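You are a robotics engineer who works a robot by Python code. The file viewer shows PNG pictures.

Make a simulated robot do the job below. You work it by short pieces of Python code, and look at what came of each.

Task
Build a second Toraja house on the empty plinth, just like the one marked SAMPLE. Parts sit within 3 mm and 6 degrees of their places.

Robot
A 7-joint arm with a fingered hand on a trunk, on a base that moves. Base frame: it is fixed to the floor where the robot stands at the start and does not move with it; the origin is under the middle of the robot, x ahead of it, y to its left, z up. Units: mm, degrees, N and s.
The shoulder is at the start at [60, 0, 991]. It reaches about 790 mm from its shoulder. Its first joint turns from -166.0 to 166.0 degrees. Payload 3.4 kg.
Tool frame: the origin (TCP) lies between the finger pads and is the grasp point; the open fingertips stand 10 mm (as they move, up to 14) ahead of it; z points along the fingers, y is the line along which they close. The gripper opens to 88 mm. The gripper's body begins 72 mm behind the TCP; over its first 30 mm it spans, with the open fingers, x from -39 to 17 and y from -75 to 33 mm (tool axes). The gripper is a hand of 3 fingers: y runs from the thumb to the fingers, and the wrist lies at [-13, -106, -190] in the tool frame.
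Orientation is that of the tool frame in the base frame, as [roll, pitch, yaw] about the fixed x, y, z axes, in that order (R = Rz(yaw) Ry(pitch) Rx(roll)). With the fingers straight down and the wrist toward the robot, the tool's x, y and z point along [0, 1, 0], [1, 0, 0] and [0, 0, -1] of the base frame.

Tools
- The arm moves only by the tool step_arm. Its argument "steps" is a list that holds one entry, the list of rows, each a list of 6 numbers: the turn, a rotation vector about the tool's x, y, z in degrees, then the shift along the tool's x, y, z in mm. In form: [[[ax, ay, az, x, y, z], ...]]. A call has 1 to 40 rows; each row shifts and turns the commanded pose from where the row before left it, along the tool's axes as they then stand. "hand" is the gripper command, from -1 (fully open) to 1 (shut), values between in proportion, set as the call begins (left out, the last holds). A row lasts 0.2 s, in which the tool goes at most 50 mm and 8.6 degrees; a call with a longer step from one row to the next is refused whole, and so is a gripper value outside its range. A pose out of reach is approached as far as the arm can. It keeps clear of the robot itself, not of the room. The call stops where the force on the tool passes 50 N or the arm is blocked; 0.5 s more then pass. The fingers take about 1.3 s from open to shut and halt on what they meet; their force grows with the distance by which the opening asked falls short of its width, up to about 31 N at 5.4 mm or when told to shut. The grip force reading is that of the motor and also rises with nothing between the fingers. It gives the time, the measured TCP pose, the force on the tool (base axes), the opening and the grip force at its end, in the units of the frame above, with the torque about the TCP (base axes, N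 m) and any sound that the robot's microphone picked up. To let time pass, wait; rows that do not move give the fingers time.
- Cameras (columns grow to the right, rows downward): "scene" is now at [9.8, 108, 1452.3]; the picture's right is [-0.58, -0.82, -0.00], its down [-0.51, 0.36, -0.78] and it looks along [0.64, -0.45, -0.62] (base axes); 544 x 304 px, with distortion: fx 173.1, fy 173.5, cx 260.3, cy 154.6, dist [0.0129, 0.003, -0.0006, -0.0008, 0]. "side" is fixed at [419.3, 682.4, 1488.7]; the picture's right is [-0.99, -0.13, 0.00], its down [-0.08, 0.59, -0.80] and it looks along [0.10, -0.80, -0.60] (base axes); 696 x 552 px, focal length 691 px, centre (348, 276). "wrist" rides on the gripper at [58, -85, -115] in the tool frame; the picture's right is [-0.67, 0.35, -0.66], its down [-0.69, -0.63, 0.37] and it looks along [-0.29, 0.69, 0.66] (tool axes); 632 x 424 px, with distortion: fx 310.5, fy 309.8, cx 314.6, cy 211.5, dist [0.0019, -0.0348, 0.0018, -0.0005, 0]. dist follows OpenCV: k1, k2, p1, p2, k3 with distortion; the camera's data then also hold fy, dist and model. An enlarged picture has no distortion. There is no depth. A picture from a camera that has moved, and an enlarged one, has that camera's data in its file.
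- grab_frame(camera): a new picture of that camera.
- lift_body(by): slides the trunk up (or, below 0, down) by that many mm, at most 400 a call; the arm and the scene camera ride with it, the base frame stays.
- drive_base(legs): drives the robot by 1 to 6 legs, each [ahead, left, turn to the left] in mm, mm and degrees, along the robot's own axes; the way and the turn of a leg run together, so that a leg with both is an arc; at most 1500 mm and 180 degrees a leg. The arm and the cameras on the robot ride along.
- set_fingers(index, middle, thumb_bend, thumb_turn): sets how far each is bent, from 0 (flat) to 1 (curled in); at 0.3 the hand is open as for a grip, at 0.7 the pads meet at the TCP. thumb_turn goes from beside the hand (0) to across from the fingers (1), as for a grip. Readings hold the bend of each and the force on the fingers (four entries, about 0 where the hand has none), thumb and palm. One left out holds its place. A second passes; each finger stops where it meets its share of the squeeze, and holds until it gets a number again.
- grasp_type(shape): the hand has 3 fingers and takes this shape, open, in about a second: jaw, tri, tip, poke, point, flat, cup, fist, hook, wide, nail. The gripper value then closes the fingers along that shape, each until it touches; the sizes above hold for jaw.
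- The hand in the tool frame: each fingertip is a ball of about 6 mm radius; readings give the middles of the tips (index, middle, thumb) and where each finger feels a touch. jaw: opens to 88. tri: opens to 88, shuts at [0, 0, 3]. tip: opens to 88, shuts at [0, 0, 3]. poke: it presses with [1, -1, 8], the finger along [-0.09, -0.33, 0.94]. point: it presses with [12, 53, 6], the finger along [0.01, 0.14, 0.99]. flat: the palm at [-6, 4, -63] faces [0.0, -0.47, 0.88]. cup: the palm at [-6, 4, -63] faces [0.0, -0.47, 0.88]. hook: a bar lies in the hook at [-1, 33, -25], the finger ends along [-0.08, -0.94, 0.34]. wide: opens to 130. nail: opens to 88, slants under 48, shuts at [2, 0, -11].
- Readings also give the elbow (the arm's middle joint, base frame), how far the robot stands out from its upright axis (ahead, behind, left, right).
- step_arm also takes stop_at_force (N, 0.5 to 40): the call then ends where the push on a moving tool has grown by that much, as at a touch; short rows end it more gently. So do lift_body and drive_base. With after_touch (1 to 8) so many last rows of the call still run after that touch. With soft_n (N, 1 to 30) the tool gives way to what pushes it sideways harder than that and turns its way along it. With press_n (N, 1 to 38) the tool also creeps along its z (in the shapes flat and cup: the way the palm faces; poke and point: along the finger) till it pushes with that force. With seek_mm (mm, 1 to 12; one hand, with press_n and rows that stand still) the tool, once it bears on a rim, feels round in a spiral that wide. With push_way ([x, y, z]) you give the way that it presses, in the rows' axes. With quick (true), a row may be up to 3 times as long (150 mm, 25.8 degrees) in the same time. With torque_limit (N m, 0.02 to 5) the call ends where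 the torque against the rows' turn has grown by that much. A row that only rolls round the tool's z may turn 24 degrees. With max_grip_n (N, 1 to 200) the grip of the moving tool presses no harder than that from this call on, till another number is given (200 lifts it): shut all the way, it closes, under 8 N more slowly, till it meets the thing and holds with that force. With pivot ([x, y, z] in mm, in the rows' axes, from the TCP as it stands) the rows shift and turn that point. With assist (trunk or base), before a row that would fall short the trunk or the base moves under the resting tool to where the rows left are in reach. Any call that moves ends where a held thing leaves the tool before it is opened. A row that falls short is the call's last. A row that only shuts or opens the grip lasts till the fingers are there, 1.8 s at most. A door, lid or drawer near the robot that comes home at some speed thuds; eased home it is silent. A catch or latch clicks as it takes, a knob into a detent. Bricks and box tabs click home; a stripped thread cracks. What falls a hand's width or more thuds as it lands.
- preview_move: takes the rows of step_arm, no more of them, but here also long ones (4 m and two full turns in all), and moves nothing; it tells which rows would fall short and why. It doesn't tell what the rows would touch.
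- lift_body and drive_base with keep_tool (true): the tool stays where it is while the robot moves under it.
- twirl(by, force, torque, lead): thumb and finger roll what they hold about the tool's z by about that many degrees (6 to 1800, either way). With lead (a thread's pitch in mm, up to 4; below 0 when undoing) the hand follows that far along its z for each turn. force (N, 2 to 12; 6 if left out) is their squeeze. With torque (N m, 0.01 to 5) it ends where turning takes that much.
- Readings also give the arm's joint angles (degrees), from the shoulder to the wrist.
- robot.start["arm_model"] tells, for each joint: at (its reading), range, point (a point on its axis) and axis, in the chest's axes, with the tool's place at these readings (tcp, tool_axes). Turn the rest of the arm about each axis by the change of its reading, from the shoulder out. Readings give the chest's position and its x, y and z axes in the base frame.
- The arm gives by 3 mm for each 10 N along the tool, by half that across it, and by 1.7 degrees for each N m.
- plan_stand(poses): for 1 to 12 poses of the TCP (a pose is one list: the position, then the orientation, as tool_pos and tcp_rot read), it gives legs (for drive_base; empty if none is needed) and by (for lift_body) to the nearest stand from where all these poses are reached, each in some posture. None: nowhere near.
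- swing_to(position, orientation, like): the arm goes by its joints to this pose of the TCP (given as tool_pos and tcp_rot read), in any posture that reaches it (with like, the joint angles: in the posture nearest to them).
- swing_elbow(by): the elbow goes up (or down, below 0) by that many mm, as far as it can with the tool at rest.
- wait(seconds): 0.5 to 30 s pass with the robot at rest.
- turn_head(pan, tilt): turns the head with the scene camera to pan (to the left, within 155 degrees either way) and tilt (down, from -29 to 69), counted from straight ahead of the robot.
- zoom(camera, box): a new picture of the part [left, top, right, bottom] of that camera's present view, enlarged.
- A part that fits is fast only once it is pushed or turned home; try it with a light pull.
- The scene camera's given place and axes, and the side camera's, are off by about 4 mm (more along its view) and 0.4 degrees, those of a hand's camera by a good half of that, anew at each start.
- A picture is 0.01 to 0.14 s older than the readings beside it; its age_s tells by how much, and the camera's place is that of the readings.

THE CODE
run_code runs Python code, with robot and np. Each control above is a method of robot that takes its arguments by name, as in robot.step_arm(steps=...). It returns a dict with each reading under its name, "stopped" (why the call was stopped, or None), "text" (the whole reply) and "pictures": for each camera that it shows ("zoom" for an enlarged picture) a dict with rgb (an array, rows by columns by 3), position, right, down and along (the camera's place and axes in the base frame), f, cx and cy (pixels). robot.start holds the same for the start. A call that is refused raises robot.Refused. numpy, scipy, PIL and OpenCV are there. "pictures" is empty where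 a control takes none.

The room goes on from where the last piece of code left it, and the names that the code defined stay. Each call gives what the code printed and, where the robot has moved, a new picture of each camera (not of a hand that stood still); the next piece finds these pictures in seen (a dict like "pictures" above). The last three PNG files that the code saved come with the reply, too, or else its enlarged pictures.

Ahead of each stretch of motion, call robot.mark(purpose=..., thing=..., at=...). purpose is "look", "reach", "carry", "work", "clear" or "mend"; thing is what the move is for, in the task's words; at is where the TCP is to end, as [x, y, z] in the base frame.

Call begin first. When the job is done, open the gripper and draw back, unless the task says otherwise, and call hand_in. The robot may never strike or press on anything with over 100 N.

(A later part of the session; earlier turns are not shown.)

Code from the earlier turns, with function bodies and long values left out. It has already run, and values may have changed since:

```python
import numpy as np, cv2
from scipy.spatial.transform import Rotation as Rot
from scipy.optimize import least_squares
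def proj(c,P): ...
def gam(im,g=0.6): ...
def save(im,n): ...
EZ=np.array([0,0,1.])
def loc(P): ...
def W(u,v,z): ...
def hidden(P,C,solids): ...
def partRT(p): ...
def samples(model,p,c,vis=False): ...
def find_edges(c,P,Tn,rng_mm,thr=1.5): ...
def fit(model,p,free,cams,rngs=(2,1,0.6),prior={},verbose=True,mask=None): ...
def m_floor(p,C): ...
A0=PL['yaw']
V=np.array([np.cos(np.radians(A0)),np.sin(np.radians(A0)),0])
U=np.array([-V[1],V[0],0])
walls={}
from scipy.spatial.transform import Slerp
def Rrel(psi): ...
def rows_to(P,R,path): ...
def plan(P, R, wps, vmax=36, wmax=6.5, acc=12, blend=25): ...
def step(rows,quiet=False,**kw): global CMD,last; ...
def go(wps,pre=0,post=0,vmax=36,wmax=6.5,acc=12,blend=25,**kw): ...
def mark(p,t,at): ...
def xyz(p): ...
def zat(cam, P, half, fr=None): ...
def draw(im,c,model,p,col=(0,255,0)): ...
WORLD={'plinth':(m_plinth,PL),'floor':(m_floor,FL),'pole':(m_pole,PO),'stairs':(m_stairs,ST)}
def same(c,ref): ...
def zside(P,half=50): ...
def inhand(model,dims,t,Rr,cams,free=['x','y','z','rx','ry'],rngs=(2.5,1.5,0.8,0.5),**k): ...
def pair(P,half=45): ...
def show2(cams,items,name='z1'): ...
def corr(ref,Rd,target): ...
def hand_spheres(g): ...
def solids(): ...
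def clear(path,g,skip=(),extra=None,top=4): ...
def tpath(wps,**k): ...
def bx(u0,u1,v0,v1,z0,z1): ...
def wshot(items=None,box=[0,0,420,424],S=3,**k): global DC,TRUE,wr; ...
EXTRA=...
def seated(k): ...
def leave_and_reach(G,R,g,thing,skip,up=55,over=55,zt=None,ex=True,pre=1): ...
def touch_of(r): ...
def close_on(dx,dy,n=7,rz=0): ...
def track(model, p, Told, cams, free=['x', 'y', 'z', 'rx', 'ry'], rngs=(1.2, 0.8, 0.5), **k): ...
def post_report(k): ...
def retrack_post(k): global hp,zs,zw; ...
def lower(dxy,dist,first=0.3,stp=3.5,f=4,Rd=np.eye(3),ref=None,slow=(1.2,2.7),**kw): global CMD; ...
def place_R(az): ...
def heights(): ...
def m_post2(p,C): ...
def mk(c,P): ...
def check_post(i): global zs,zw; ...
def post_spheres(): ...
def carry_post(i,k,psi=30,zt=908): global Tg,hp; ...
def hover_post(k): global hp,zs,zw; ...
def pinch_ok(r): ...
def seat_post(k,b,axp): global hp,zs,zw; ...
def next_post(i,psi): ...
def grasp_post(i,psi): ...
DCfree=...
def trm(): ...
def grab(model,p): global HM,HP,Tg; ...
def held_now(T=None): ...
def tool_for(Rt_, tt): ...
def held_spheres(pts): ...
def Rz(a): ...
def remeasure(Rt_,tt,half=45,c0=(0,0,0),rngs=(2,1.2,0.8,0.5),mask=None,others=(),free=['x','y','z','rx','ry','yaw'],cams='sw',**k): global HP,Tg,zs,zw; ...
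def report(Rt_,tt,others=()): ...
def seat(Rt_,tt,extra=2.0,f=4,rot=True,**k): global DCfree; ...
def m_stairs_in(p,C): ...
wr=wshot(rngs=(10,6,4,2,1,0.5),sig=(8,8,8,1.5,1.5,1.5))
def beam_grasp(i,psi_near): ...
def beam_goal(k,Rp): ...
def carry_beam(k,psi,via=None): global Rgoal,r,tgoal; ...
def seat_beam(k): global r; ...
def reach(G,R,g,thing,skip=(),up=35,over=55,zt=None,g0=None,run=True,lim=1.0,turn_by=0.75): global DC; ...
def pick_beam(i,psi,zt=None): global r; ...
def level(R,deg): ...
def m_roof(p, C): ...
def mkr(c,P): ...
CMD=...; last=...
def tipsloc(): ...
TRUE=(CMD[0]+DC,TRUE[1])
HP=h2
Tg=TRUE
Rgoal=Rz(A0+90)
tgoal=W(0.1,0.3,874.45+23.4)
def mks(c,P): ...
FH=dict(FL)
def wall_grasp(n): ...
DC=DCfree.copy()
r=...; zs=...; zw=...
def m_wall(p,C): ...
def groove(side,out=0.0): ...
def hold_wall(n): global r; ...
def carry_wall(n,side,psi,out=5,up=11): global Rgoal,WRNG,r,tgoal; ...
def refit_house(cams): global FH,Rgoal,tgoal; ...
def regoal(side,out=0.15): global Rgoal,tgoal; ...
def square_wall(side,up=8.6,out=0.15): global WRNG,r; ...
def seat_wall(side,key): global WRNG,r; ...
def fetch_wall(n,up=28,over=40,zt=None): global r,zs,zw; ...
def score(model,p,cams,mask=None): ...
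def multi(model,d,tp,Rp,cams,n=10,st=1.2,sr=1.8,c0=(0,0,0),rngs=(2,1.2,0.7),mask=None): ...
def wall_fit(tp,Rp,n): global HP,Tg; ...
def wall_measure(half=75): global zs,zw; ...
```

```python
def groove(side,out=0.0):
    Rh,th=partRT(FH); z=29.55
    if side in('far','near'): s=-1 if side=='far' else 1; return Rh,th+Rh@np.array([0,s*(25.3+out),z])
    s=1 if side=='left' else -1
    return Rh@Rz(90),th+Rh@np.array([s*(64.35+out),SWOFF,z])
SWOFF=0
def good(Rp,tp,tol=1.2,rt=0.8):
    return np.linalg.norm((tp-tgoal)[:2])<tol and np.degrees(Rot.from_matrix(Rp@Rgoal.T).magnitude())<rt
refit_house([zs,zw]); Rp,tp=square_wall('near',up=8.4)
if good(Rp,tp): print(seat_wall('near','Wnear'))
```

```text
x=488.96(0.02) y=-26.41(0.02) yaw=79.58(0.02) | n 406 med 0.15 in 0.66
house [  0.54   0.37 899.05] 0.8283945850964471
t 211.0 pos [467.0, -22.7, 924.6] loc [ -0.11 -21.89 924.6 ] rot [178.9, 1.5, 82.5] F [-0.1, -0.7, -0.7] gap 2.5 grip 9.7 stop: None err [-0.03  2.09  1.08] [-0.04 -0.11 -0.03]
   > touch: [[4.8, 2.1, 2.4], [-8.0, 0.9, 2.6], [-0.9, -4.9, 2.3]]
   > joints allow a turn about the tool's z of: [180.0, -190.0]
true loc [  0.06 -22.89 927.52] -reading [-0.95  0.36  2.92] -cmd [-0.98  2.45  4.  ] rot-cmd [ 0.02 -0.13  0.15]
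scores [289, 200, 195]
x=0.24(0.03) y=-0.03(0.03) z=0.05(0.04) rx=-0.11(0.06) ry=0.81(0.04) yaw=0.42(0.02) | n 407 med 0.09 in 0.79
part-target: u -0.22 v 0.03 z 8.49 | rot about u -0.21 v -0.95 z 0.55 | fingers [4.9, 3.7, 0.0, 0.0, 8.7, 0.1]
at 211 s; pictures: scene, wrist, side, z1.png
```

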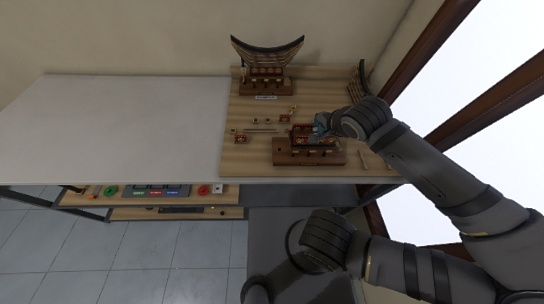

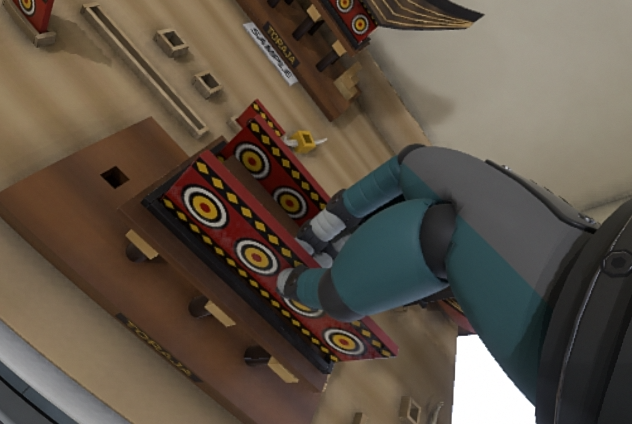

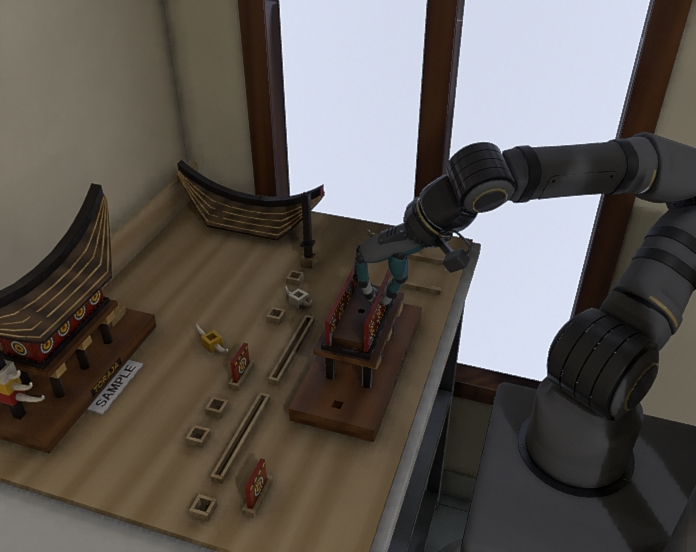

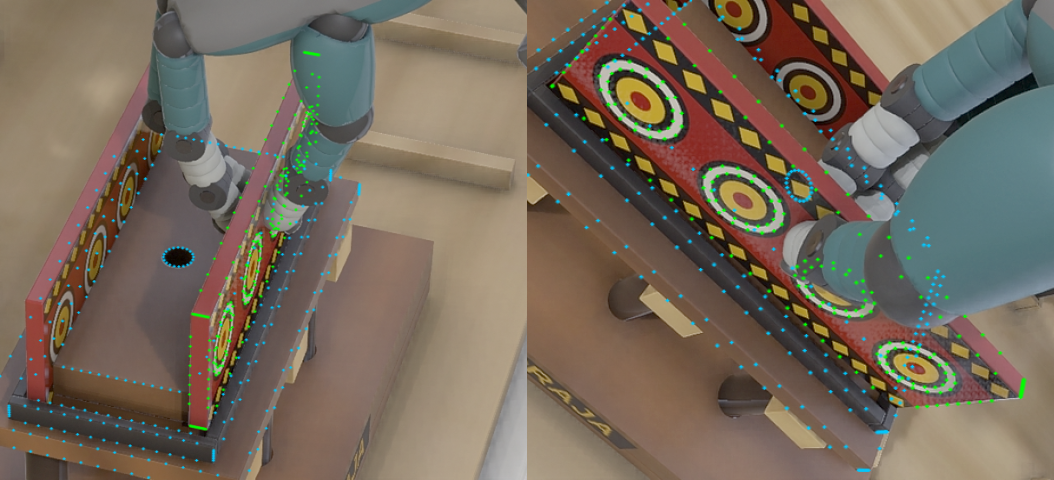

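```python
def seat_wall(side,key,out=0.05):
    global r,WRNG
    regoal(side,out); r=seat(Rgoal,tgoal,extra=1.8,first=0.1,slow=(0.6,1.8,3.5),stp=3,f=4)
    WRNG=(1.5,0.8); Rp,tp=wall_measure(); refit_house([zs,zw]); regoal(side,0)
    ok=abs(tp[2]-tgoal[2])<0.9 and Rp[2,2]>0.999
    if ok:
        w={k:v for k,v in HP.items() if k not in('R0','t0')}; w.update(x=tp[0],y=tp[1],z=tp[2],rx=0,ry=0,yaw=np.degrees(np.arctan2(Rp[1,0],Rp[0,0])),rings=False); EXTRA[key]=(m_wall,w)
    return ok
print(seat_wall('near','Wnear'))
```

```text
t 213.0 went down 9.9 of 10.290448822871827 F [0.1, -0.2, 2.9] fingers [5.0, 4.0, 0.0, 0.1, 9.2, 0.0] stop:  []
true loc [  1.   -22.75 918.57] -reading [-1.13  1.25  3.87] -cmd [-0.77  2.99  5.34] rot-cmd [0.09 0.01 0.21]
scores [282, 206, 174]
x=-0.05(0.03) y=0.10(0.03) z=0.50(0.04) rx=-0.04(0.07) ry=-0.02(0.04) yaw=0.30(0.03) | n 390 med 0.10 in 0.88
part-target: u 0.51 v 0.03 z 0.04 | rot about u 0.12 v 0.06 z 0.36 | fingers [5.0, 4.0, 0.0, 0.1, 9.2, 0.0]
x=488.98(0.01) y=-26.43(0.02) yaw=79.63(0.02) | n 430 med 0.15 in 0.70
house [  0.53   0.39 899.05] 0.8819236243797093
True
at 213 s; pictures: scene, wrist, side, z1.png
```

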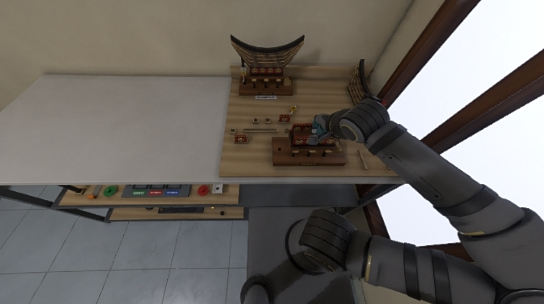

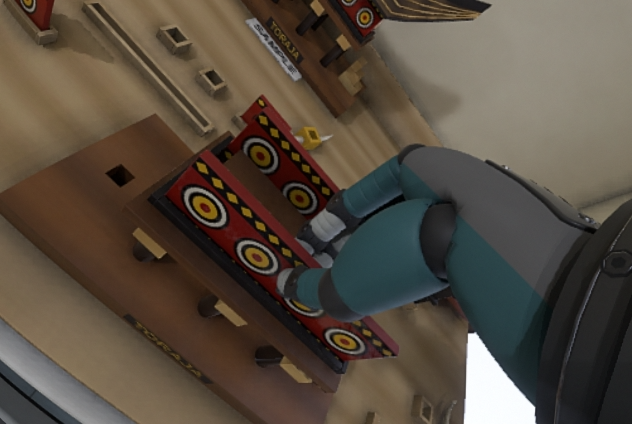

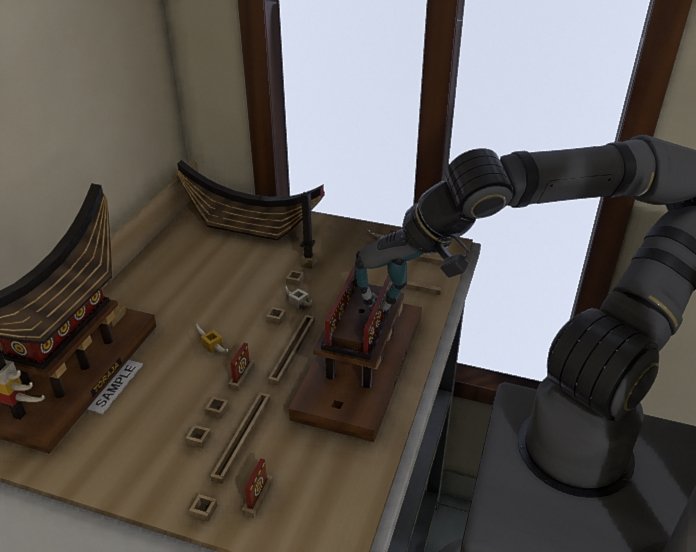

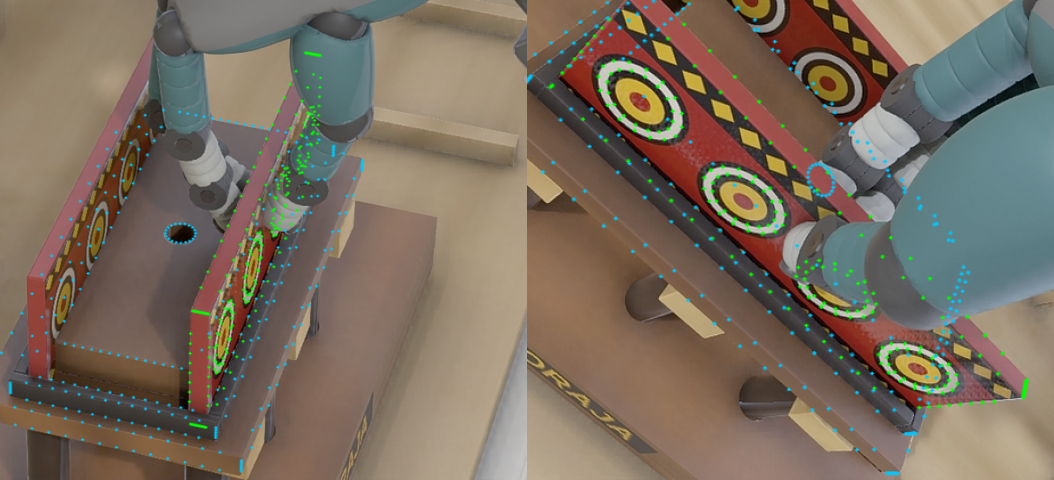

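```python
def carry_short(n,side,psi,out=13,up=11,zt=None):
    global Rgoal,tgoal,r,WRNG
    R0_,tgoal=groove(side,0); th=groove(side,out)[1]
    Rgoal=min([R0_,R0_@Rz(180)],key=lambda Rg_:np.linalg.norm(tool_for(Rg_,tgoal)[1]-Rrel(psi)))
    Pn,Rn=tool_for(Rgoal,th+EZ*up); P=CMD[0]; s=1 if side=='left' else -1; zt=Pn[2]+14
    a=Pn+s*U*22
    if side=='right': via=[(np.r_[(P-U*40-V*10)[:2],zt-15],None),(np.r_[(a+V*80)[:2],zt],None)]
    else: via=[(np.r_[(P*.85+a*.15)[:2],zt-25],None),(np.r_[(P*.4+a*.6)[:2],zt],None)]
    wps=[(P+25*EZ,CMD[1])]+via+[(np.r_[a[:2],zt-6],Rn),(Pn,Rn)]
    sp=held_spheres([(x,0,z,3) for x in np.linspace(-18.6,18.6,5) for z in (-42,-22,-3)])
    c=clear(tpath(wps,blend=14),8,skip=('table','st'+n),extra=sp)
    rows=rows_to(*CMD,plan(*CMD,wps,blend=14,wmax=7.5,acc=10)); pv=robot.preview_move(steps=[rows])['text'].split('\n')[0]; print(len(rows),pv)
    if c<2.5 or 'every row' not in pv: print('NOT RUN'); return False
    mark('carry','short wall',tool_for(Rgoal,tgoal)[0]); r=step(rows,max_grip_n=10); print(r['fingertips'],r['joint angles'])
    WRNG=(4,2.5,1.5,1); wall_measure(); return True
if fetch_wall('SW1',up=32,zt=955): carry_short('SW1','right',90)
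```

```text
clear: Wnear 7.0 (0/37 s44), SW1 8.5 (35/37 s14), Wfar 13.8 (6/37 s14), house 16.9 (0/37 s14)
13 every row is in reach
t 217.1 pos [652.2, 13.9, 829.5] loc [ 71.92 152.61 829.5 ] rot [-180.0, 0.1, 79.2] F [-0.2, -0.1, 0.3] gap 24.9 grip 0.0 stop: None err [-0.37  1.51  1.8 ] [-0.1   0.02  0.24]
   > joints allow a turn about the tool's z of: [110.0, -140.0]
cam d [-0.45  0.58 -1.8   0.28  0.16  0.11] sd [0.11 0.14 0.05 0.05 0.04 0.02] n 351 med 0.07 in 0.89
true loc [ 73.36 150.77 832.81] -reading [-1.53  1.77  3.31] -cmd [-1.9   3.28  5.11] rot-cmd [-0.09 -0.32  0.29]
wall in tool [-1.65  1.34  3.95] [-122.5, -25.8, -107.0, 114.8, -62.1, 31.2, 52.7]
t 218.7 pos [651.8, 14.4, 829.1] loc [ 72.33 152.12 829.1 ] rot [179.9, 0.2, 79.2] F [-0.1, 1.5, 0.1] gap 2.5 grip 6.9 stop: None err [-0.77  2.01  1.4 ] [-0.22 -0.06  0.24]
   > mean force: [0.06, -0.23, 0.42]
   > touch: [[5.5, 2.8, 2.1], [-9.3, 1.8, 4.4], [0.6, -4.3, 2.6]]
   > joints allow a turn about the tool's z of: [110.0, -140.0]
[[5.2, 5.6, 3.0], [-9.1, 6.1, 3.7], [-0.1, -9.4, 1.4]] [3.4, 3.7, 0.0, 0.0, 6.7, 0.1]
clear: house 6.6 (43/44 s77), Wfar 8.2 (43/44 s28), Wnear 8.6 (43/44 s78), B0 19.8 (43/44 s71)
17 every row is in reach
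t 222.6 pos [474.6, -106.4, 927.4] loc [-80.72   1.89 927.4 ] rot [179.9, -0.1, 169.8] F [-0.4, 0.2, 0.0] gap 1.2 grip 10.4 stop: None err [-0.5   0.45  0.8 ] [0.12 0.08 0.17]
   > touch: [[4.7, 1.6, 3.4], [-8.8, 0.6, 3.7], [-0.7, -3.8, 2.7]]
   > joints allow a turn about the tool's z of: [280.0, -60.0]
[[5.2, 5.6, 3.0], [-9.0, 5.2, 3.6], [0.7, -7.7, 1.9]] [-88.0, -67.0, -71.9, 96.5, -27.8, 95.1, -73.5]
true loc [-77.97   0.61 930.19] -reading [-0.72  2.94  2.79] -cmd [-1.22  3.39  3.59] rot-cmd [-0.01  0.2   0.14]
scores [88, 86, 86, 85, 85, 80, 79, 78, 77, 72, 70, 61]
x=-1.22(0.04) y=-0.12(0.06) z=0.37(0.05) rx=1.97(0.17) ry=-2.76(0.09) yaw=-3.08(0.26) | n 146 med 0.16 in 0.77
part-target: u -13.41 v 1.52 z 8.15 | rot about u 0.74 v -4.44 z -3.96 | fingers [5.7, 3.7, 0.0, 0.0, 9.3, 0.1]
at 223 s; pictures: scene, wrist, side, z1.png
```

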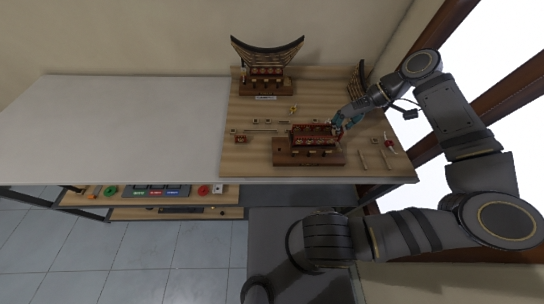

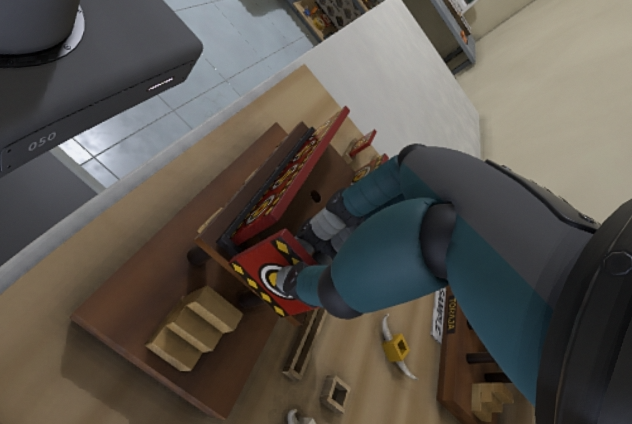

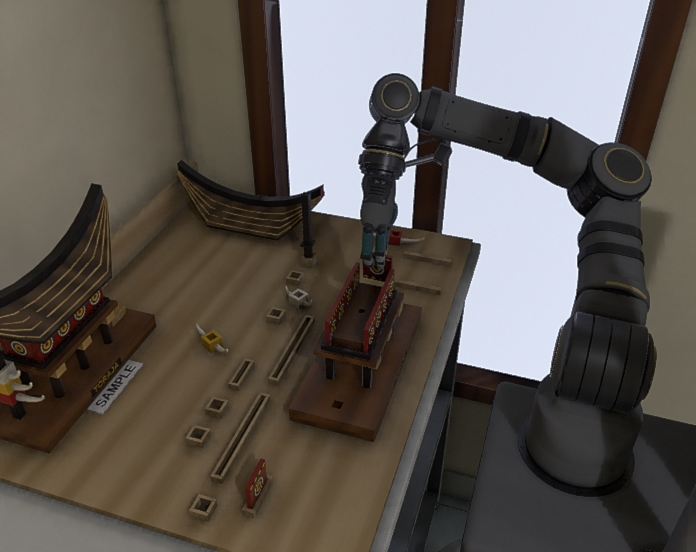

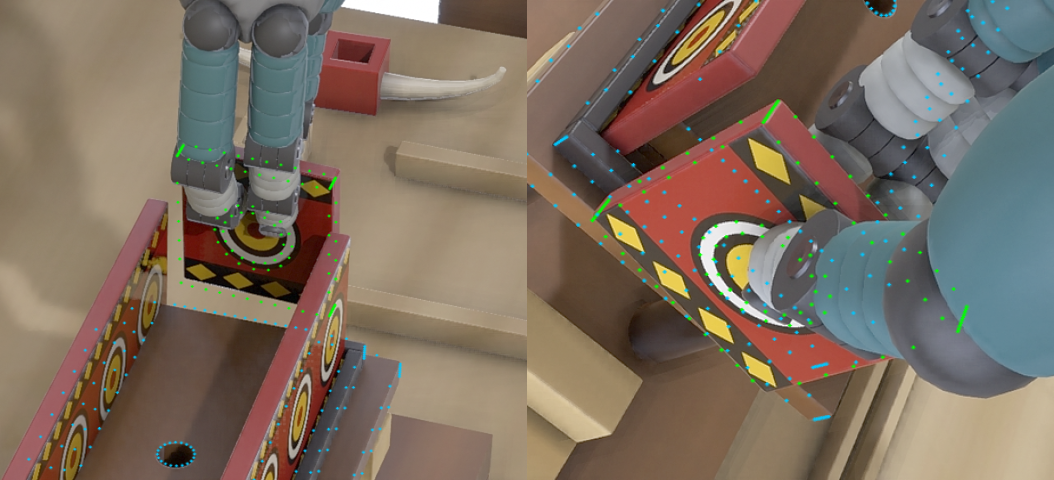

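```python
def disp(x,y):
    if x<527: return zs,np.array([x/0.8696+44,y/0.8696])
    s=480/zw['rgb'].shape[0]; return zw,np.array([(x-527)/s+84,y/s])
def pnp(Rp,tp,pts):
    def rs(x):
        R_=Rot.from_rotvec(np.radians(x[3:])).as_matrix()@Rp
        return np.concatenate([proj(disp(*d)[0],tp+x[:3]+R_@np.array(q,float))-disp(*d)[1] for q,d in pts]+[x*0.02])
    s=least_squares(rs,np.zeros(6)); print('pnp',s.x,'res',s.fun[:-6].round(0))
    return Rot.from_rotvec(np.radians(s.x[3:])).as_matrix()@Rp,tp+s.x[:3]
def hand_mask(c,P):
    # True where a point is not hidden behind the fingers
    g=max(0,(np.mean([t[1] for t in last['fingertips'][:2]])-last['fingertips'][2][1])-12.5)
    S=hand_spheres(g); S=np.vstack([S]+[(a+b)[None]/2 for i,(a,b) in enumerate(zip(S,S[1:])) if i%5!=4])
    if c['f']<2500: S=S[S[:,2]>-100]
    X=TRUE[0]+S[:,:3]@TRUE[1].T; C=c['position']; D=P-C; L=np.linalg.norm(D,axis=1); D=D/L[:,None]
    t=(X-C)@D.T; d2=((X-C)**2).sum(1)[:,None]-t**2
    return ~((d2<(S[:,3:4]+0.8)**2)&(t<L[None]-1)).any(0)
def occl(keys):
    def f(c,P):
        m=hand_mask(c,P)
        for k in keys:
            mm,p=(EXTRA.get(k) or WORLD.get(k)); R_,t_=partRT(p); C=R_.T@(c['position']-t_)
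            m&=~hidden((P-t_)@R_,C,mm(p,C)[1])
        return m
    return f
print(Rgoal.T@U,Rgoal.T@V)
su=np.sign((Rgoal.T@U)[1]); sv=np.sign((Rgoal.T@V)[0])
def q_(v,u,z): return (sv*v*21.6,su*u*2.9,z)
pts=[(q_(-1,-1,0),(763,121)),(q_(-1,1,0),(781,101)),(q_(-1,-1,-44.9),(593,218)),(q_(1,-1,-44.9),(766,391)),(q_(1,1,-44.9),(184,277)),(q_(-1,-1,0),(340,170)),(q_(-1,1,0),(333,181))]
Rp,tp=pnp(*partRT(HP),pts)
MK=occl(['Wfar','Wnear','house'])
def wall_fit(tp,Rp,n):
    global HP,Tg
    d={a:b for a,b in HP.items() if a not in('R0','t0')}; d['rings']=True; d['n']=16
    HP=multi(m_wall,d,tp,Rp,[zs,zw],n,st=1.2 if n>3 else 0.4,sr=1.8 if n>3 else 0.6,c0=(0,0,-12),rngs=(2,1.2,0.7) if n>3 else (1.0,0.7),mask=MK); Tg=TRUE
    return report(Rgoal,tgoal,[EXTRA['Wfar'],EXTRA['Wnear']])
for k in ('Wfar','Wnear'):
    w=dict(EXTRA[k][1]); w['rings']=True
    w=fit(m_wall,w,['x','y','yaw','rx'],[zs,zw,wr,zside(xyz(w)-15*EZ,70)],(1,0.7,0.5),mask=occl([j for j in ('Wfar','Wnear','house') if j!=k])); w['rings']=False; EXTRA[k]=(m_wall,w); print(k,loc(xyz(w)),w['yaw']-A0)
Rp,tp=wall_fit(tp,Rp,3)
```

```text
[-0.02 -1.    0.  ] [-1.    0.02  0.  ]
pnp [-0.8  -1.37  1.71  1.46 -0.19 -0.75] res [-1.  2.  0. -3. -1. -1.  1.  1. -1.  1. -0. -1. -1.  0.]
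x=513.61(0.02) y=-30.15(0.03) yaw=79.70(0.02) rx=0.01(0.08) | n 333 med 0.06 in 0.90
Wfar [  1.68  25.28 928.67] 90.94354025693589
x=464.01(0.02) y=-21.39(0.03) yaw=79.88(0.01) rx=0.09(0.05) | n 614 med 0.10 in 0.93
Wnear [  0.59 -25.08 928.64] 91.12522737064937
scores [125, 125, 124]
x=0.23(0.04) y=0.50(0.06) z=-0.59(0.04) rx=-0.93(0.10) ry=-0.15(0.09) yaw=-0.51(0.18) | n 165 med 0.11 in 0.87
part-target: u -15.23 v 0.90 z 9.89 | rot about u 1.13 v -2.61 z -5.28 | fingers [5.7, 3.7, 0.0, 0.0, 9.3, 0.1]
at 223 s; pictures: z1.png
```

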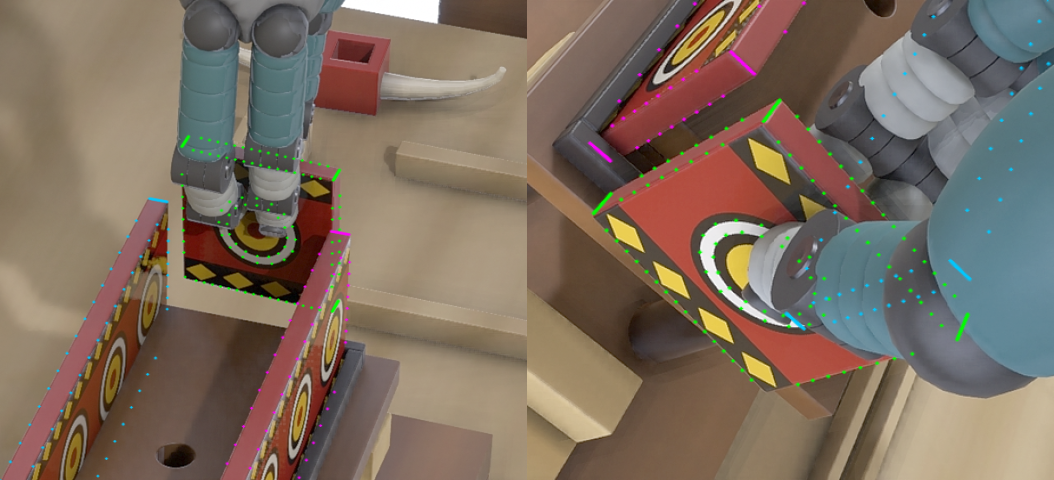

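```python
def short_goal(side,out):
    global SWOFF
    Rh,th=partRT(FH); s=1 if side=='left' else -1; ys=[]
    for k in ('Wfar','Wnear'):
        R_,t_=partRT(EXTRA[k][1]); ex=R_[:,0]*np.sign(R_[:,0]@Rh[:,0]); ys.append((Rh.T@(t_+s*64*ex-th))[1])
    SWOFF=float(np.mean(ys)); print('gap %.2f offset %.2f'%(abs(ys[0]-ys[1])-5.8,SWOFF)); regoal(side,out)
def square_short(side,out=7.0):
    global r,WRNG
    short_goal(side,out); Pn,Rn=tool_for(Rgoal,tgoal+EZ*8.4)
    r=go([(Pn,Rn)],vmax=5,acc=4,wmax=2.5); WRNG=(1.2,0.8); return wall_measure()
Rp,tp=square_short('right')
```

```text
gap 44.37 offset 0.12
t 224.0 pos [476.7, -97.6, 926.0] loc [-71.68   2.23 926.  ] rot [177.6, 1.5, 174.8] F [0.4, -0.9, -0.1] gap 0.0 grip 10.2 stop: None err [0.79 0.79 0.87] [-0.15 -0.2  -0.09]
   > touch: [[5.9, 1.4, 3.9], [-9.2, 0.8, 3.9], [0.6, -3.9, 3.3]]
   > joints allow a turn about the tool's z of: [290.0, -70.0]
true loc [-69.12   0.03 928.12] -reading [-1.66  2.93  2.12] -cmd [-0.87  3.72  2.99] rot-cmd [-0.06 -0.06 -0.04]
scores [110, 106, 105]
x=1.00(0.03) y=0.56(0.06) z=-0.83(0.04) rx=-0.68(0.11) ry=1.07(0.06) yaw=1.43(0.24) | n 148 med 0.08 in 0.95
part-target: u 0.02 v -0.59 z 7.56 | rot about u -1.22 v 0.15 z 1.19 | fingers [6.0, 3.3, 0.0, 0.0, 9.3, 0.0]
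at 224 s; pictures: scene, wrist, side, z1.png
```

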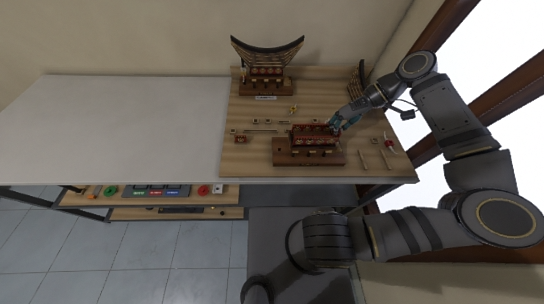

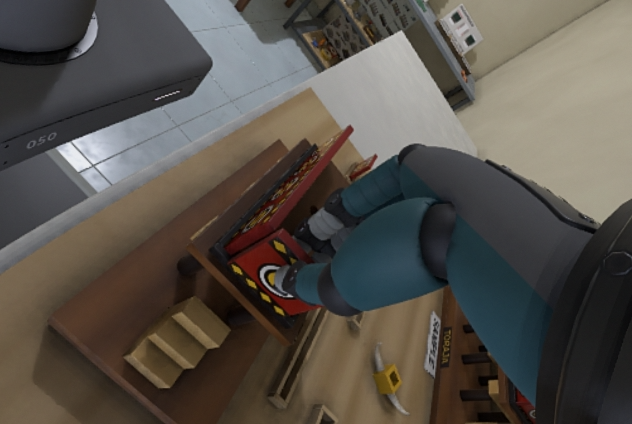

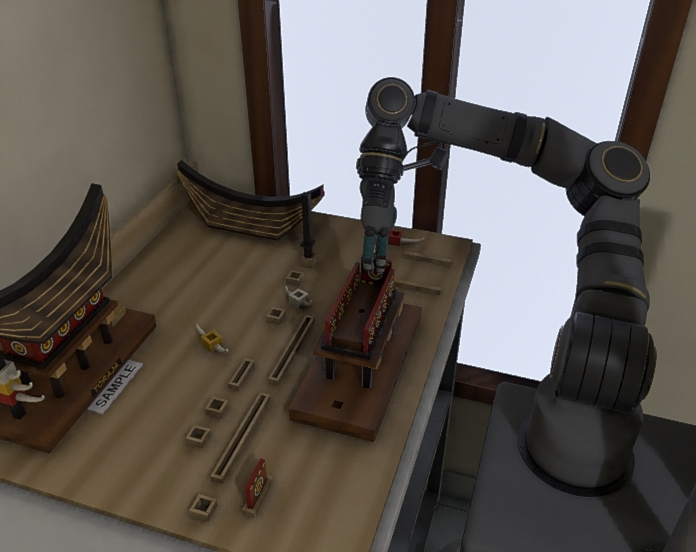

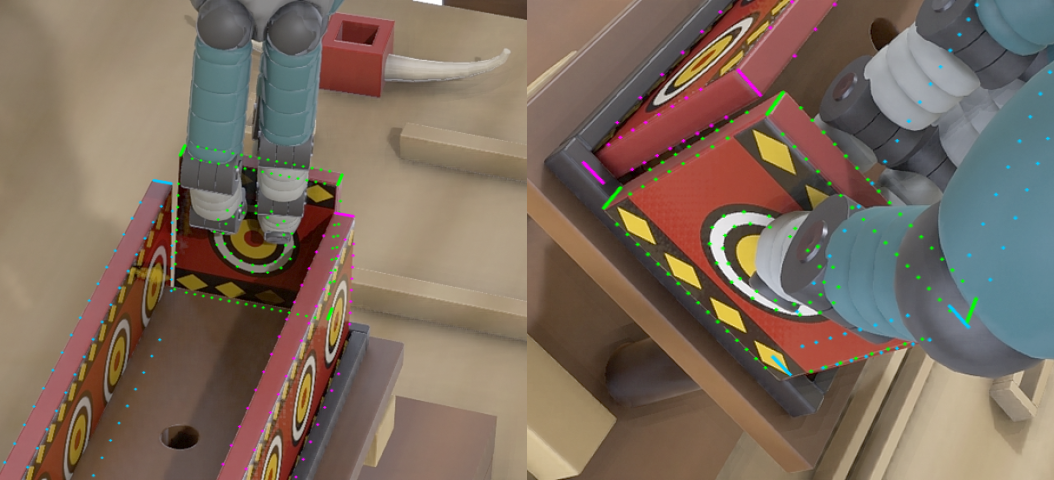

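```python
def insert_short(side,key,out0=7.0):
    global r,WRNG,CMD,DCfree
    DCfree=DC.copy(); path=[]
    for out,up in ((out0,8.4),(out0-0.8,8.4),(4.2,8.4),(1.8,8.4),(0,8.2),(-0.1,7.4),(0,5.5),(0,3),(0,0.3),(0,-1.8)):
        regoal(side,out); path.append(tool_for(Rgoal,tgoal+EZ*up))
    regoal(side,0); e0=np.array(last['tool_pos'])-CMD[0]
    r=step(rows_to(*CMD,path),stop_at_force=3.5)
    if r['stopped']:
        import re; k=int(re.search(r'row (\d+)',r['stopped']).group(1))
        CMD=(np.array(r['tool_pos'])-e0,CMD[1]) if k<9 else (np.r_[CMD[0][:2],r['tool_pos'][2]-e0[2]],CMD[1])
    WRNG=(1.5,0.8); Rp,tp=wall_measure()
    ok=abs(tp[2]-tgoal[2])<0.9 and Rp[2,2]>0.999
    if ok:
        w={k:v for k,v in HP.items() if k not in('R0','t0')}; w.update(x=tp[0],y=tp[1],z=tp[2],rx=0,ry=0,yaw=np.degrees(np.arctan2(Rp[1,0],Rp[0,0])),rings=False); EXTRA[key]=(m_wall,w)
    return ok
print(insert_short('right','Wright'))
```

```text
t 226.4 pos [479.0, -90.7, 923.9] loc [-64.46   3.14 923.9 ] rot [177.5, 0.4, 173.9] F [0.1, -1.0, 1.5] gap 0.0 grip 9.9 stop: stopped in row 10: the force on the tool changed by as much as was asked; the commanded pose now lies on the row's line, as far along as the tool got err [1.38 0.92 8.11] [-0.04 -0.34  0.2 ]
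   > touch: [[6.4, 2.1, 3.1], [-8.1, 0.9, 2.9], [1.8, -4.2, 2.8]]
   > joints allow a turn about the tool's z of: [280.0, -70.0]
   > stopped in row 10: the force on the tool changed by as much as was asked; the commanded pose now lies on the row's line, as far along as the tool got
true loc [-62.08   0.83 926.17] -reading [-1.8   2.78  2.27] -cmd [-0.42  3.7   3.14] rot-cmd [ 0.11 -0.4   0.19]
scores [98, 93, 67]
x=0.17(0.03) y=-0.16(0.06) z=0.59(0.05) rx=2.84(0.12) ry=-0.09(0.09) yaw=-2.67(0.18) | n 129 med 0.07 in 0.94
part-target: u 0.19 v 0.24 z 6.18 | rot about u -0.19 v -2.60 z -2.45 | fingers [6.1, 3.7, 0.0, 0.0, 10.0, 0.0]
False
at 226 s; pictures: scene, wrist, side, z1.png
```

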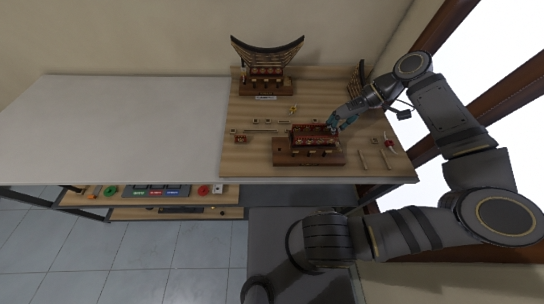

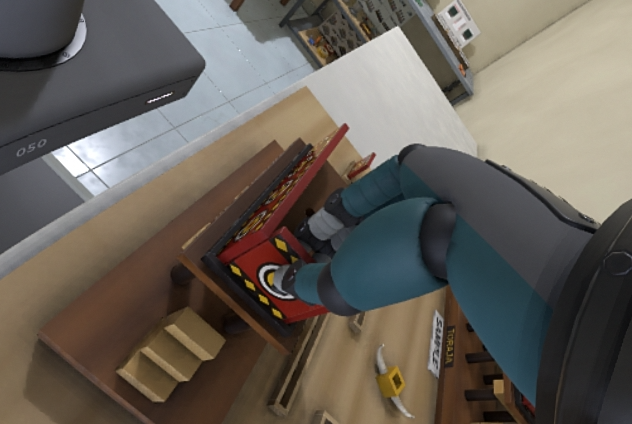

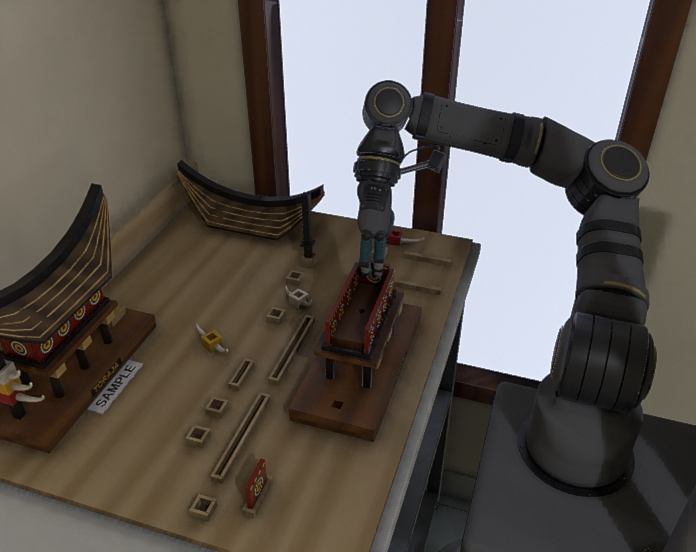

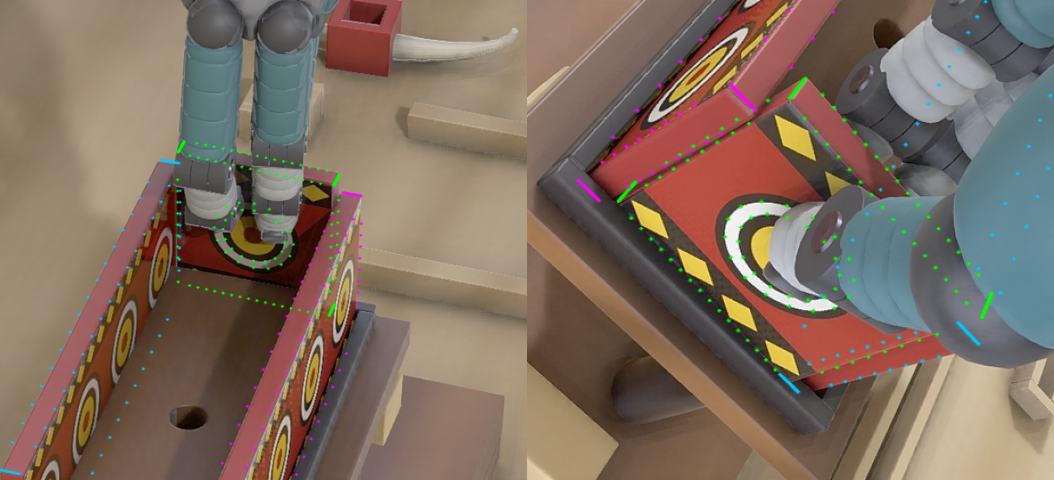

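```python
def refit_all(keys=('Wfar','Wnear')):
    global FH
    z2=zside(xyz(FH)+5*EZ,75); ks=[k for k in ('Wfar','Wnear','Wright','Wleft') if k in EXTRA]
    FH=fit(m_floor,FH,['x','y','yaw','z','rx','ry'] if 'rx' in FH else ['x','y','yaw'],[z2,zw,wr],(2.5,1.5,0.7,0.5),mask=occl(ks)); WORLD['house']=(m_floor,FH); print('house',loc(xyz(FH)),FH['yaw']-A0-90)
    for k in keys:
        w=dict(EXTRA[k][1]); w['rings']=True
        w=fit(m_wall,w,['x','y','yaw','rx'],[z2,zw,wr],(2,1.2,0.7,0.5),mask=occl([j for j in ks+['house'] if j!=k])); w['rings']=False; EXTRA[k]=(m_wall,w); print('  ',k,loc(xyz(w)),w['yaw']-A0)
    return z2
WORLD.pop('house'); Tg_=TRUE; wshot(); Tg=TRUE
zw=same(zw,wr)
z2=refit_all(); short_goal('right',0); Rp,tp=wall_fit(*partRT(HP)[::-1],3)
show2([z2,zw],[(m_wall,HP),(m_floor,FH),EXTRA['Wfar'],EXTRA['Wnear']])
```

```text
cam d [-0.74  0.4   0.15  0.09  0.19 -0.02] sd [0.12 0.06 0.06 0.01 0.02 0.01] n 655 med 0.19 in 0.68
true loc [-62.09   0.84 925.81] -reading [-1.79  2.77  1.91] -cmd [-0.41  3.69  2.78] rot-cmd [ 0.14 -0.46  0.2 ]
x=488.71(0.02) y=-26.47(0.01) yaw=80.13(0.01) | n 505 med 0.19 in 0.73
house [  0.43   0.13 899.05] 1.3798494064370033
x=513.42(0.04) y=-29.73(0.06) yaw=80.21(0.03) rx=-0.42(0.10) | n 193 med 0.11 in 0.88
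   Wfar [  2.05  25.01 928.67] 91.45912216884479
x=463.42(0.03) y=-22.44(0.03) yaw=80.27(0.02) rx=0.21(0.07) | n 467 med 0.15 in 0.76
   Wnear [ -0.55 -25.46 928.64] 91.51614371843253
gap 44.65 offset 0.23
scores [98, 98, 97]
x=0.00(0.03) y=0.13(0.08) z=-0.17(0.04) rx=0.01(0.18) ry=-0.02(0.09) yaw=0.23(0.25) | n 119 med 0.06 in 0.91
part-target: u 0.14 v 0.05 z 6.02 | rot about u -0.18 v -2.61 z -2.72 | fingers [6.1, 3.7, 0.0, 0.0, 10.0, 0.0]
at 226 s; pictures: z1.png
```

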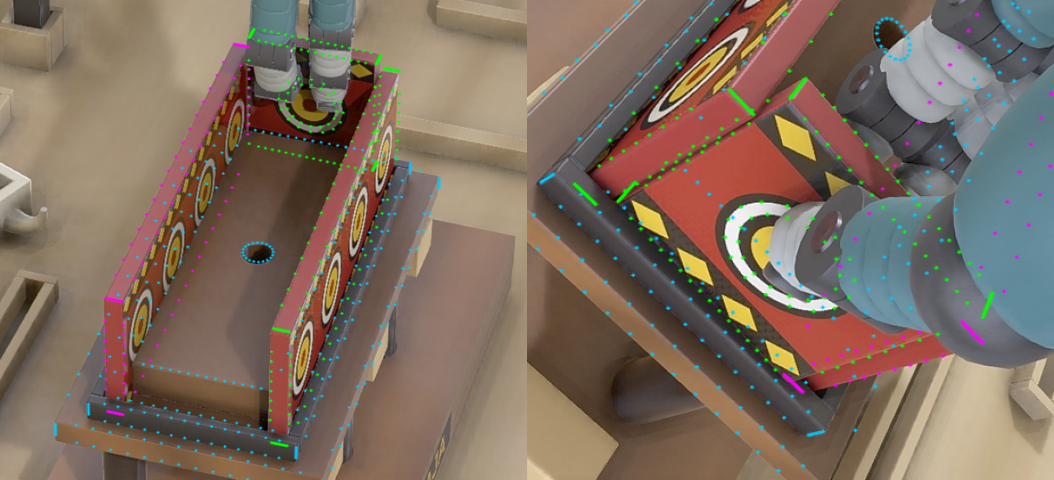

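```python
ft=dict(FH); ft.update(rx=0,ry=0)
ft=fit(m_floor,ft,['x','y','z','yaw','rx','ry'],[z2,zw,wr],(2.5,1.5,0.7,0.5),mask=occl(['Wfar','Wnear'])); print(loc(xyz(ft)),ft['yaw']-A0-90)
zc=zat('scene',W(0,-30,880),75)
z3=zside(W(60,-10,875),35)
save(np.vstack([draw(gam(z3['rgb']),z3,m_floor,ft)[:,76:620],gam(zc['rgb'])]),'z1')
```

```text
x=488.83(0.02) y=-26.25(0.02) z=898.66(0.02) yaw=80.13(0.02) rx=0.09(0.06) ry=-0.15(0.03) | n 530 med 0.12 in 0.78
[  0.67   0.21 898.66] 1.3806421576668697
at 226 s; pictures: z1.png
```

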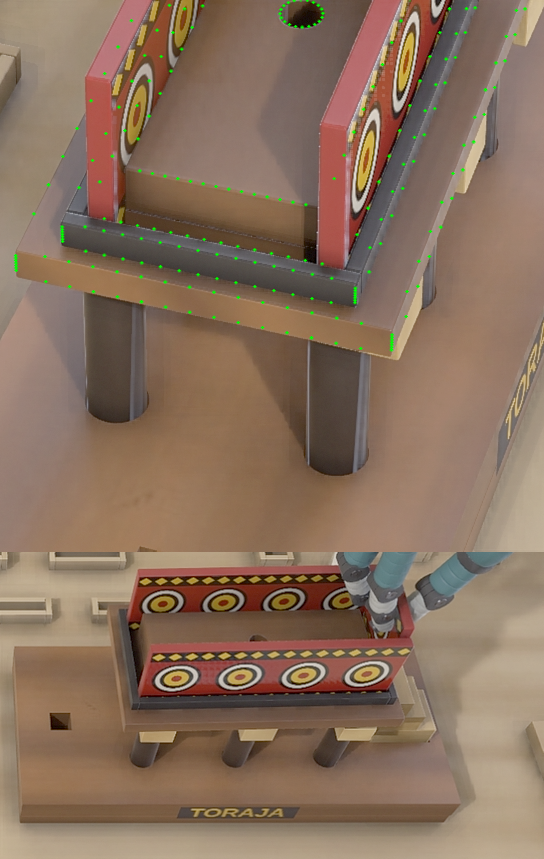

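```python
FH.update(x=ft['x'],y=ft['y'],yaw=ft['yaw'],z=898.9); WORLD['house']=(m_floor,FH)
short_goal('right',-0.1)
mark('mend','short wall',tool_for(Rgoal,tgoal)[0])
Rp,tp=partRT(HP); Rm=Slerp([0,1],Rot.from_matrix([Rp,Rgoal]))(0.5).as_matrix()
path=[tool_for(Rp,tp+1.6*EZ-0.5*V),tool_for(Rm,tgoal+8*EZ-0.45*V),tool_for(Rgoal,tgoal+8*EZ-0.3*V)]
r=step(rows_to(*CMD,path),stop_at_force=3.5)
WRNG=(1.5,0.8); wshot(verbose=False); Rp,tp=held_now(); zs,zw=pair(tp-25*EZ,48); refit_all(); short_goal('right',0); Rp,tp=wall_fit(tp,Rp,6)
```

```text
gap 44.65 offset 0.31
t 227.5 pos [478.0, -90.7, 926.1] loc [-64.65   2.16 926.1 ] rot [175.0, 0.3, 176.6] F [-0.3, 0.2, 0.7] gap 0.0 grip 10.5 stop: None err [0.74 0.27 1.15] [-0.12 -0.13  0.19]
   > touch: [[5.6, 2.1, 2.5], [-8.4, 1.0, 2.5], [1.6, -3.6, 3.2]]
   > joints allow a turn about the tool's z of: [280.0, -50.0]
true loc [-61.54   0.42 928.39] -reading [-1.1   3.4   2.29] -cmd [-0.37  3.67  3.44] rot-cmd [ 0.07 -0.17  0.16]
x=488.72(0.02) y=-26.19(0.01) yaw=80.04(0.02) | n 557 med 0.14 in 0.75
house [  0.71   0.09 898.9 ] 1.291711441493888
x=513.52(0.03) y=-29.54(0.04) yaw=80.21(0.02) rx=-0.16(0.10) | n 219 med 0.09 in 0.89
   Wfar [  2.26  25.07 928.67] 91.45889438720435
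x=463.54(0.03) y=-21.68(0.03) yaw=80.12(0.02) rx=0.29(0.07) | n 506 med 0.18 in 0.73
   Wnear [  0.22 -25.48 928.64] 91.36582075412836
gap 44.88 offset 0.15
scores [109, 109, 109, 108, 72, 55]
x=0.04(0.03) y=2.04(0.07) z=-0.37(0.04) rx=-2.06(0.15) ry=0.26(0.07) yaw=-1.01(0.23) | n 140 med 0.09 in 0.92
part-target: u 0.15 v -0.13 z 8.09 | rot about u -0.21 v 0.56 z -0.13 | fingers [6.1, 3.5, 0.0, 0.0, 9.6, 0.0]
at 227 s; pictures: scene, wrist, side, z1.png
```

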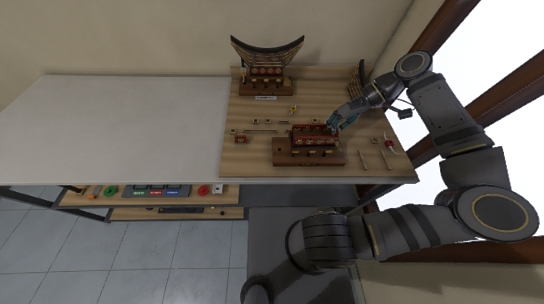

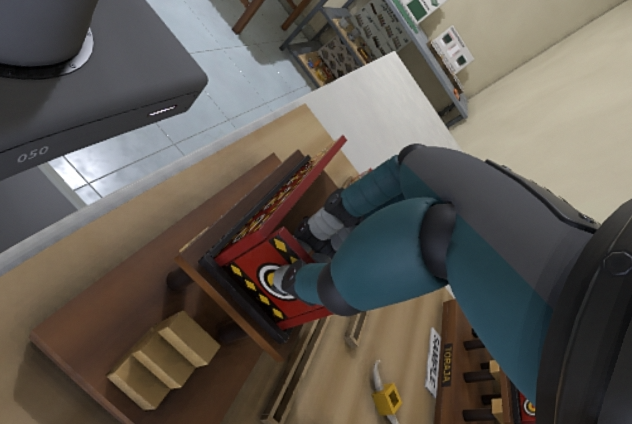

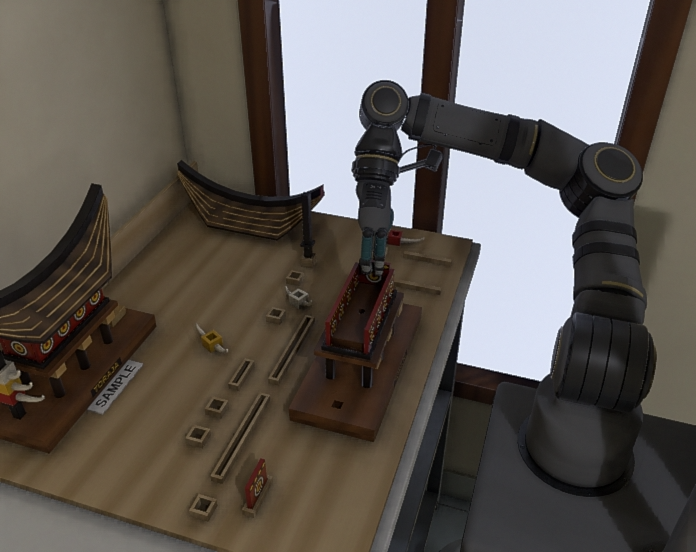

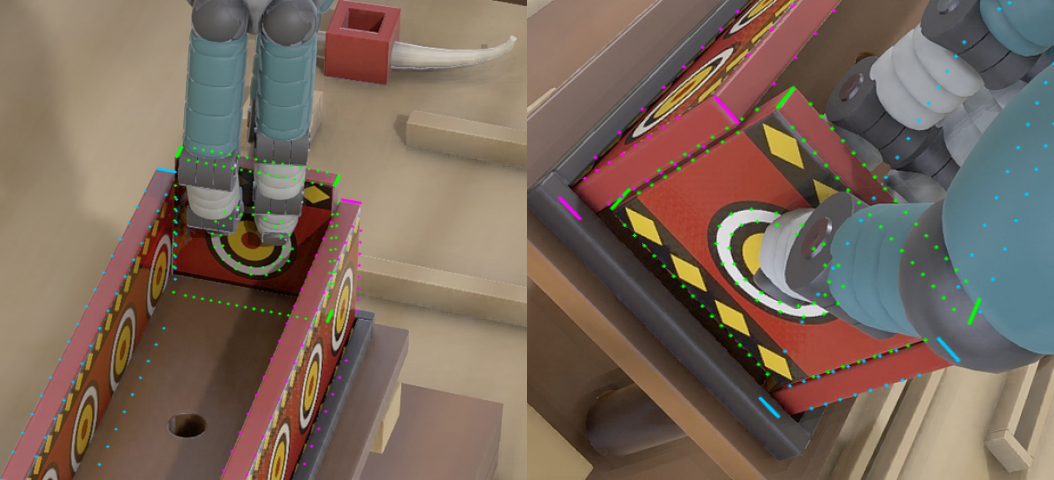

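```python
def drop_short(side,key):
    global r,WRNG
    r=seat(Rgoal,tgoal,extra=1.8,first=0.3,slow=(1.5,3),stp=3,f=3.5,rot=False)
    WRNG=(1.5,0.8); Rp,tp=wall_measure()
    ok=abs(tp[2]-tgoal[2])<0.9 and Rp[2,2]>0.999
    if ok:
        w={k:v for k,v in HP.items() if k not in('R0','t0')}; w.update(x=tp[0],y=tp[1],z=tp[2],rx=0,ry=0,yaw=np.degrees(np.arctan2(Rp[1,0],Rp[0,0])),rings=False); EXTRA[key]=(m_wall,w)
    return ok
print(drop_short('right','Wright'))
```

```text
t 229.0 went down 8.8 of 9.892414308887783 F [-1.2, 0.6, 1.2] fingers [6.5, 3.3, 0.0, 0.0, 9.8, 0.1] stop:  []
true loc [-61.89   0.07 919.75] -reading [-0.81  2.72  2.45] -cmd [-0.87  3.56  4.69] rot-cmd [ 0.23 -0.16  0.25]
scores [82, 62, 54]
x=-0.59(0.03) y=-0.13(0.10) z=-0.34(0.06) rx=-0.46(0.22) ry=0.12(0.10) yaw=-0.38(0.37) | n 99 med 0.06 in 0.95
part-target: u 0.12 v 0.29 z -0.31 | rot about u -0.20 v 0.61 z -0.48 | fingers [6.5, 3.3, 0.0, 0.0, 9.8, 0.1]
True
at 229 s; pictures: scene, wrist, side, z1.png
```

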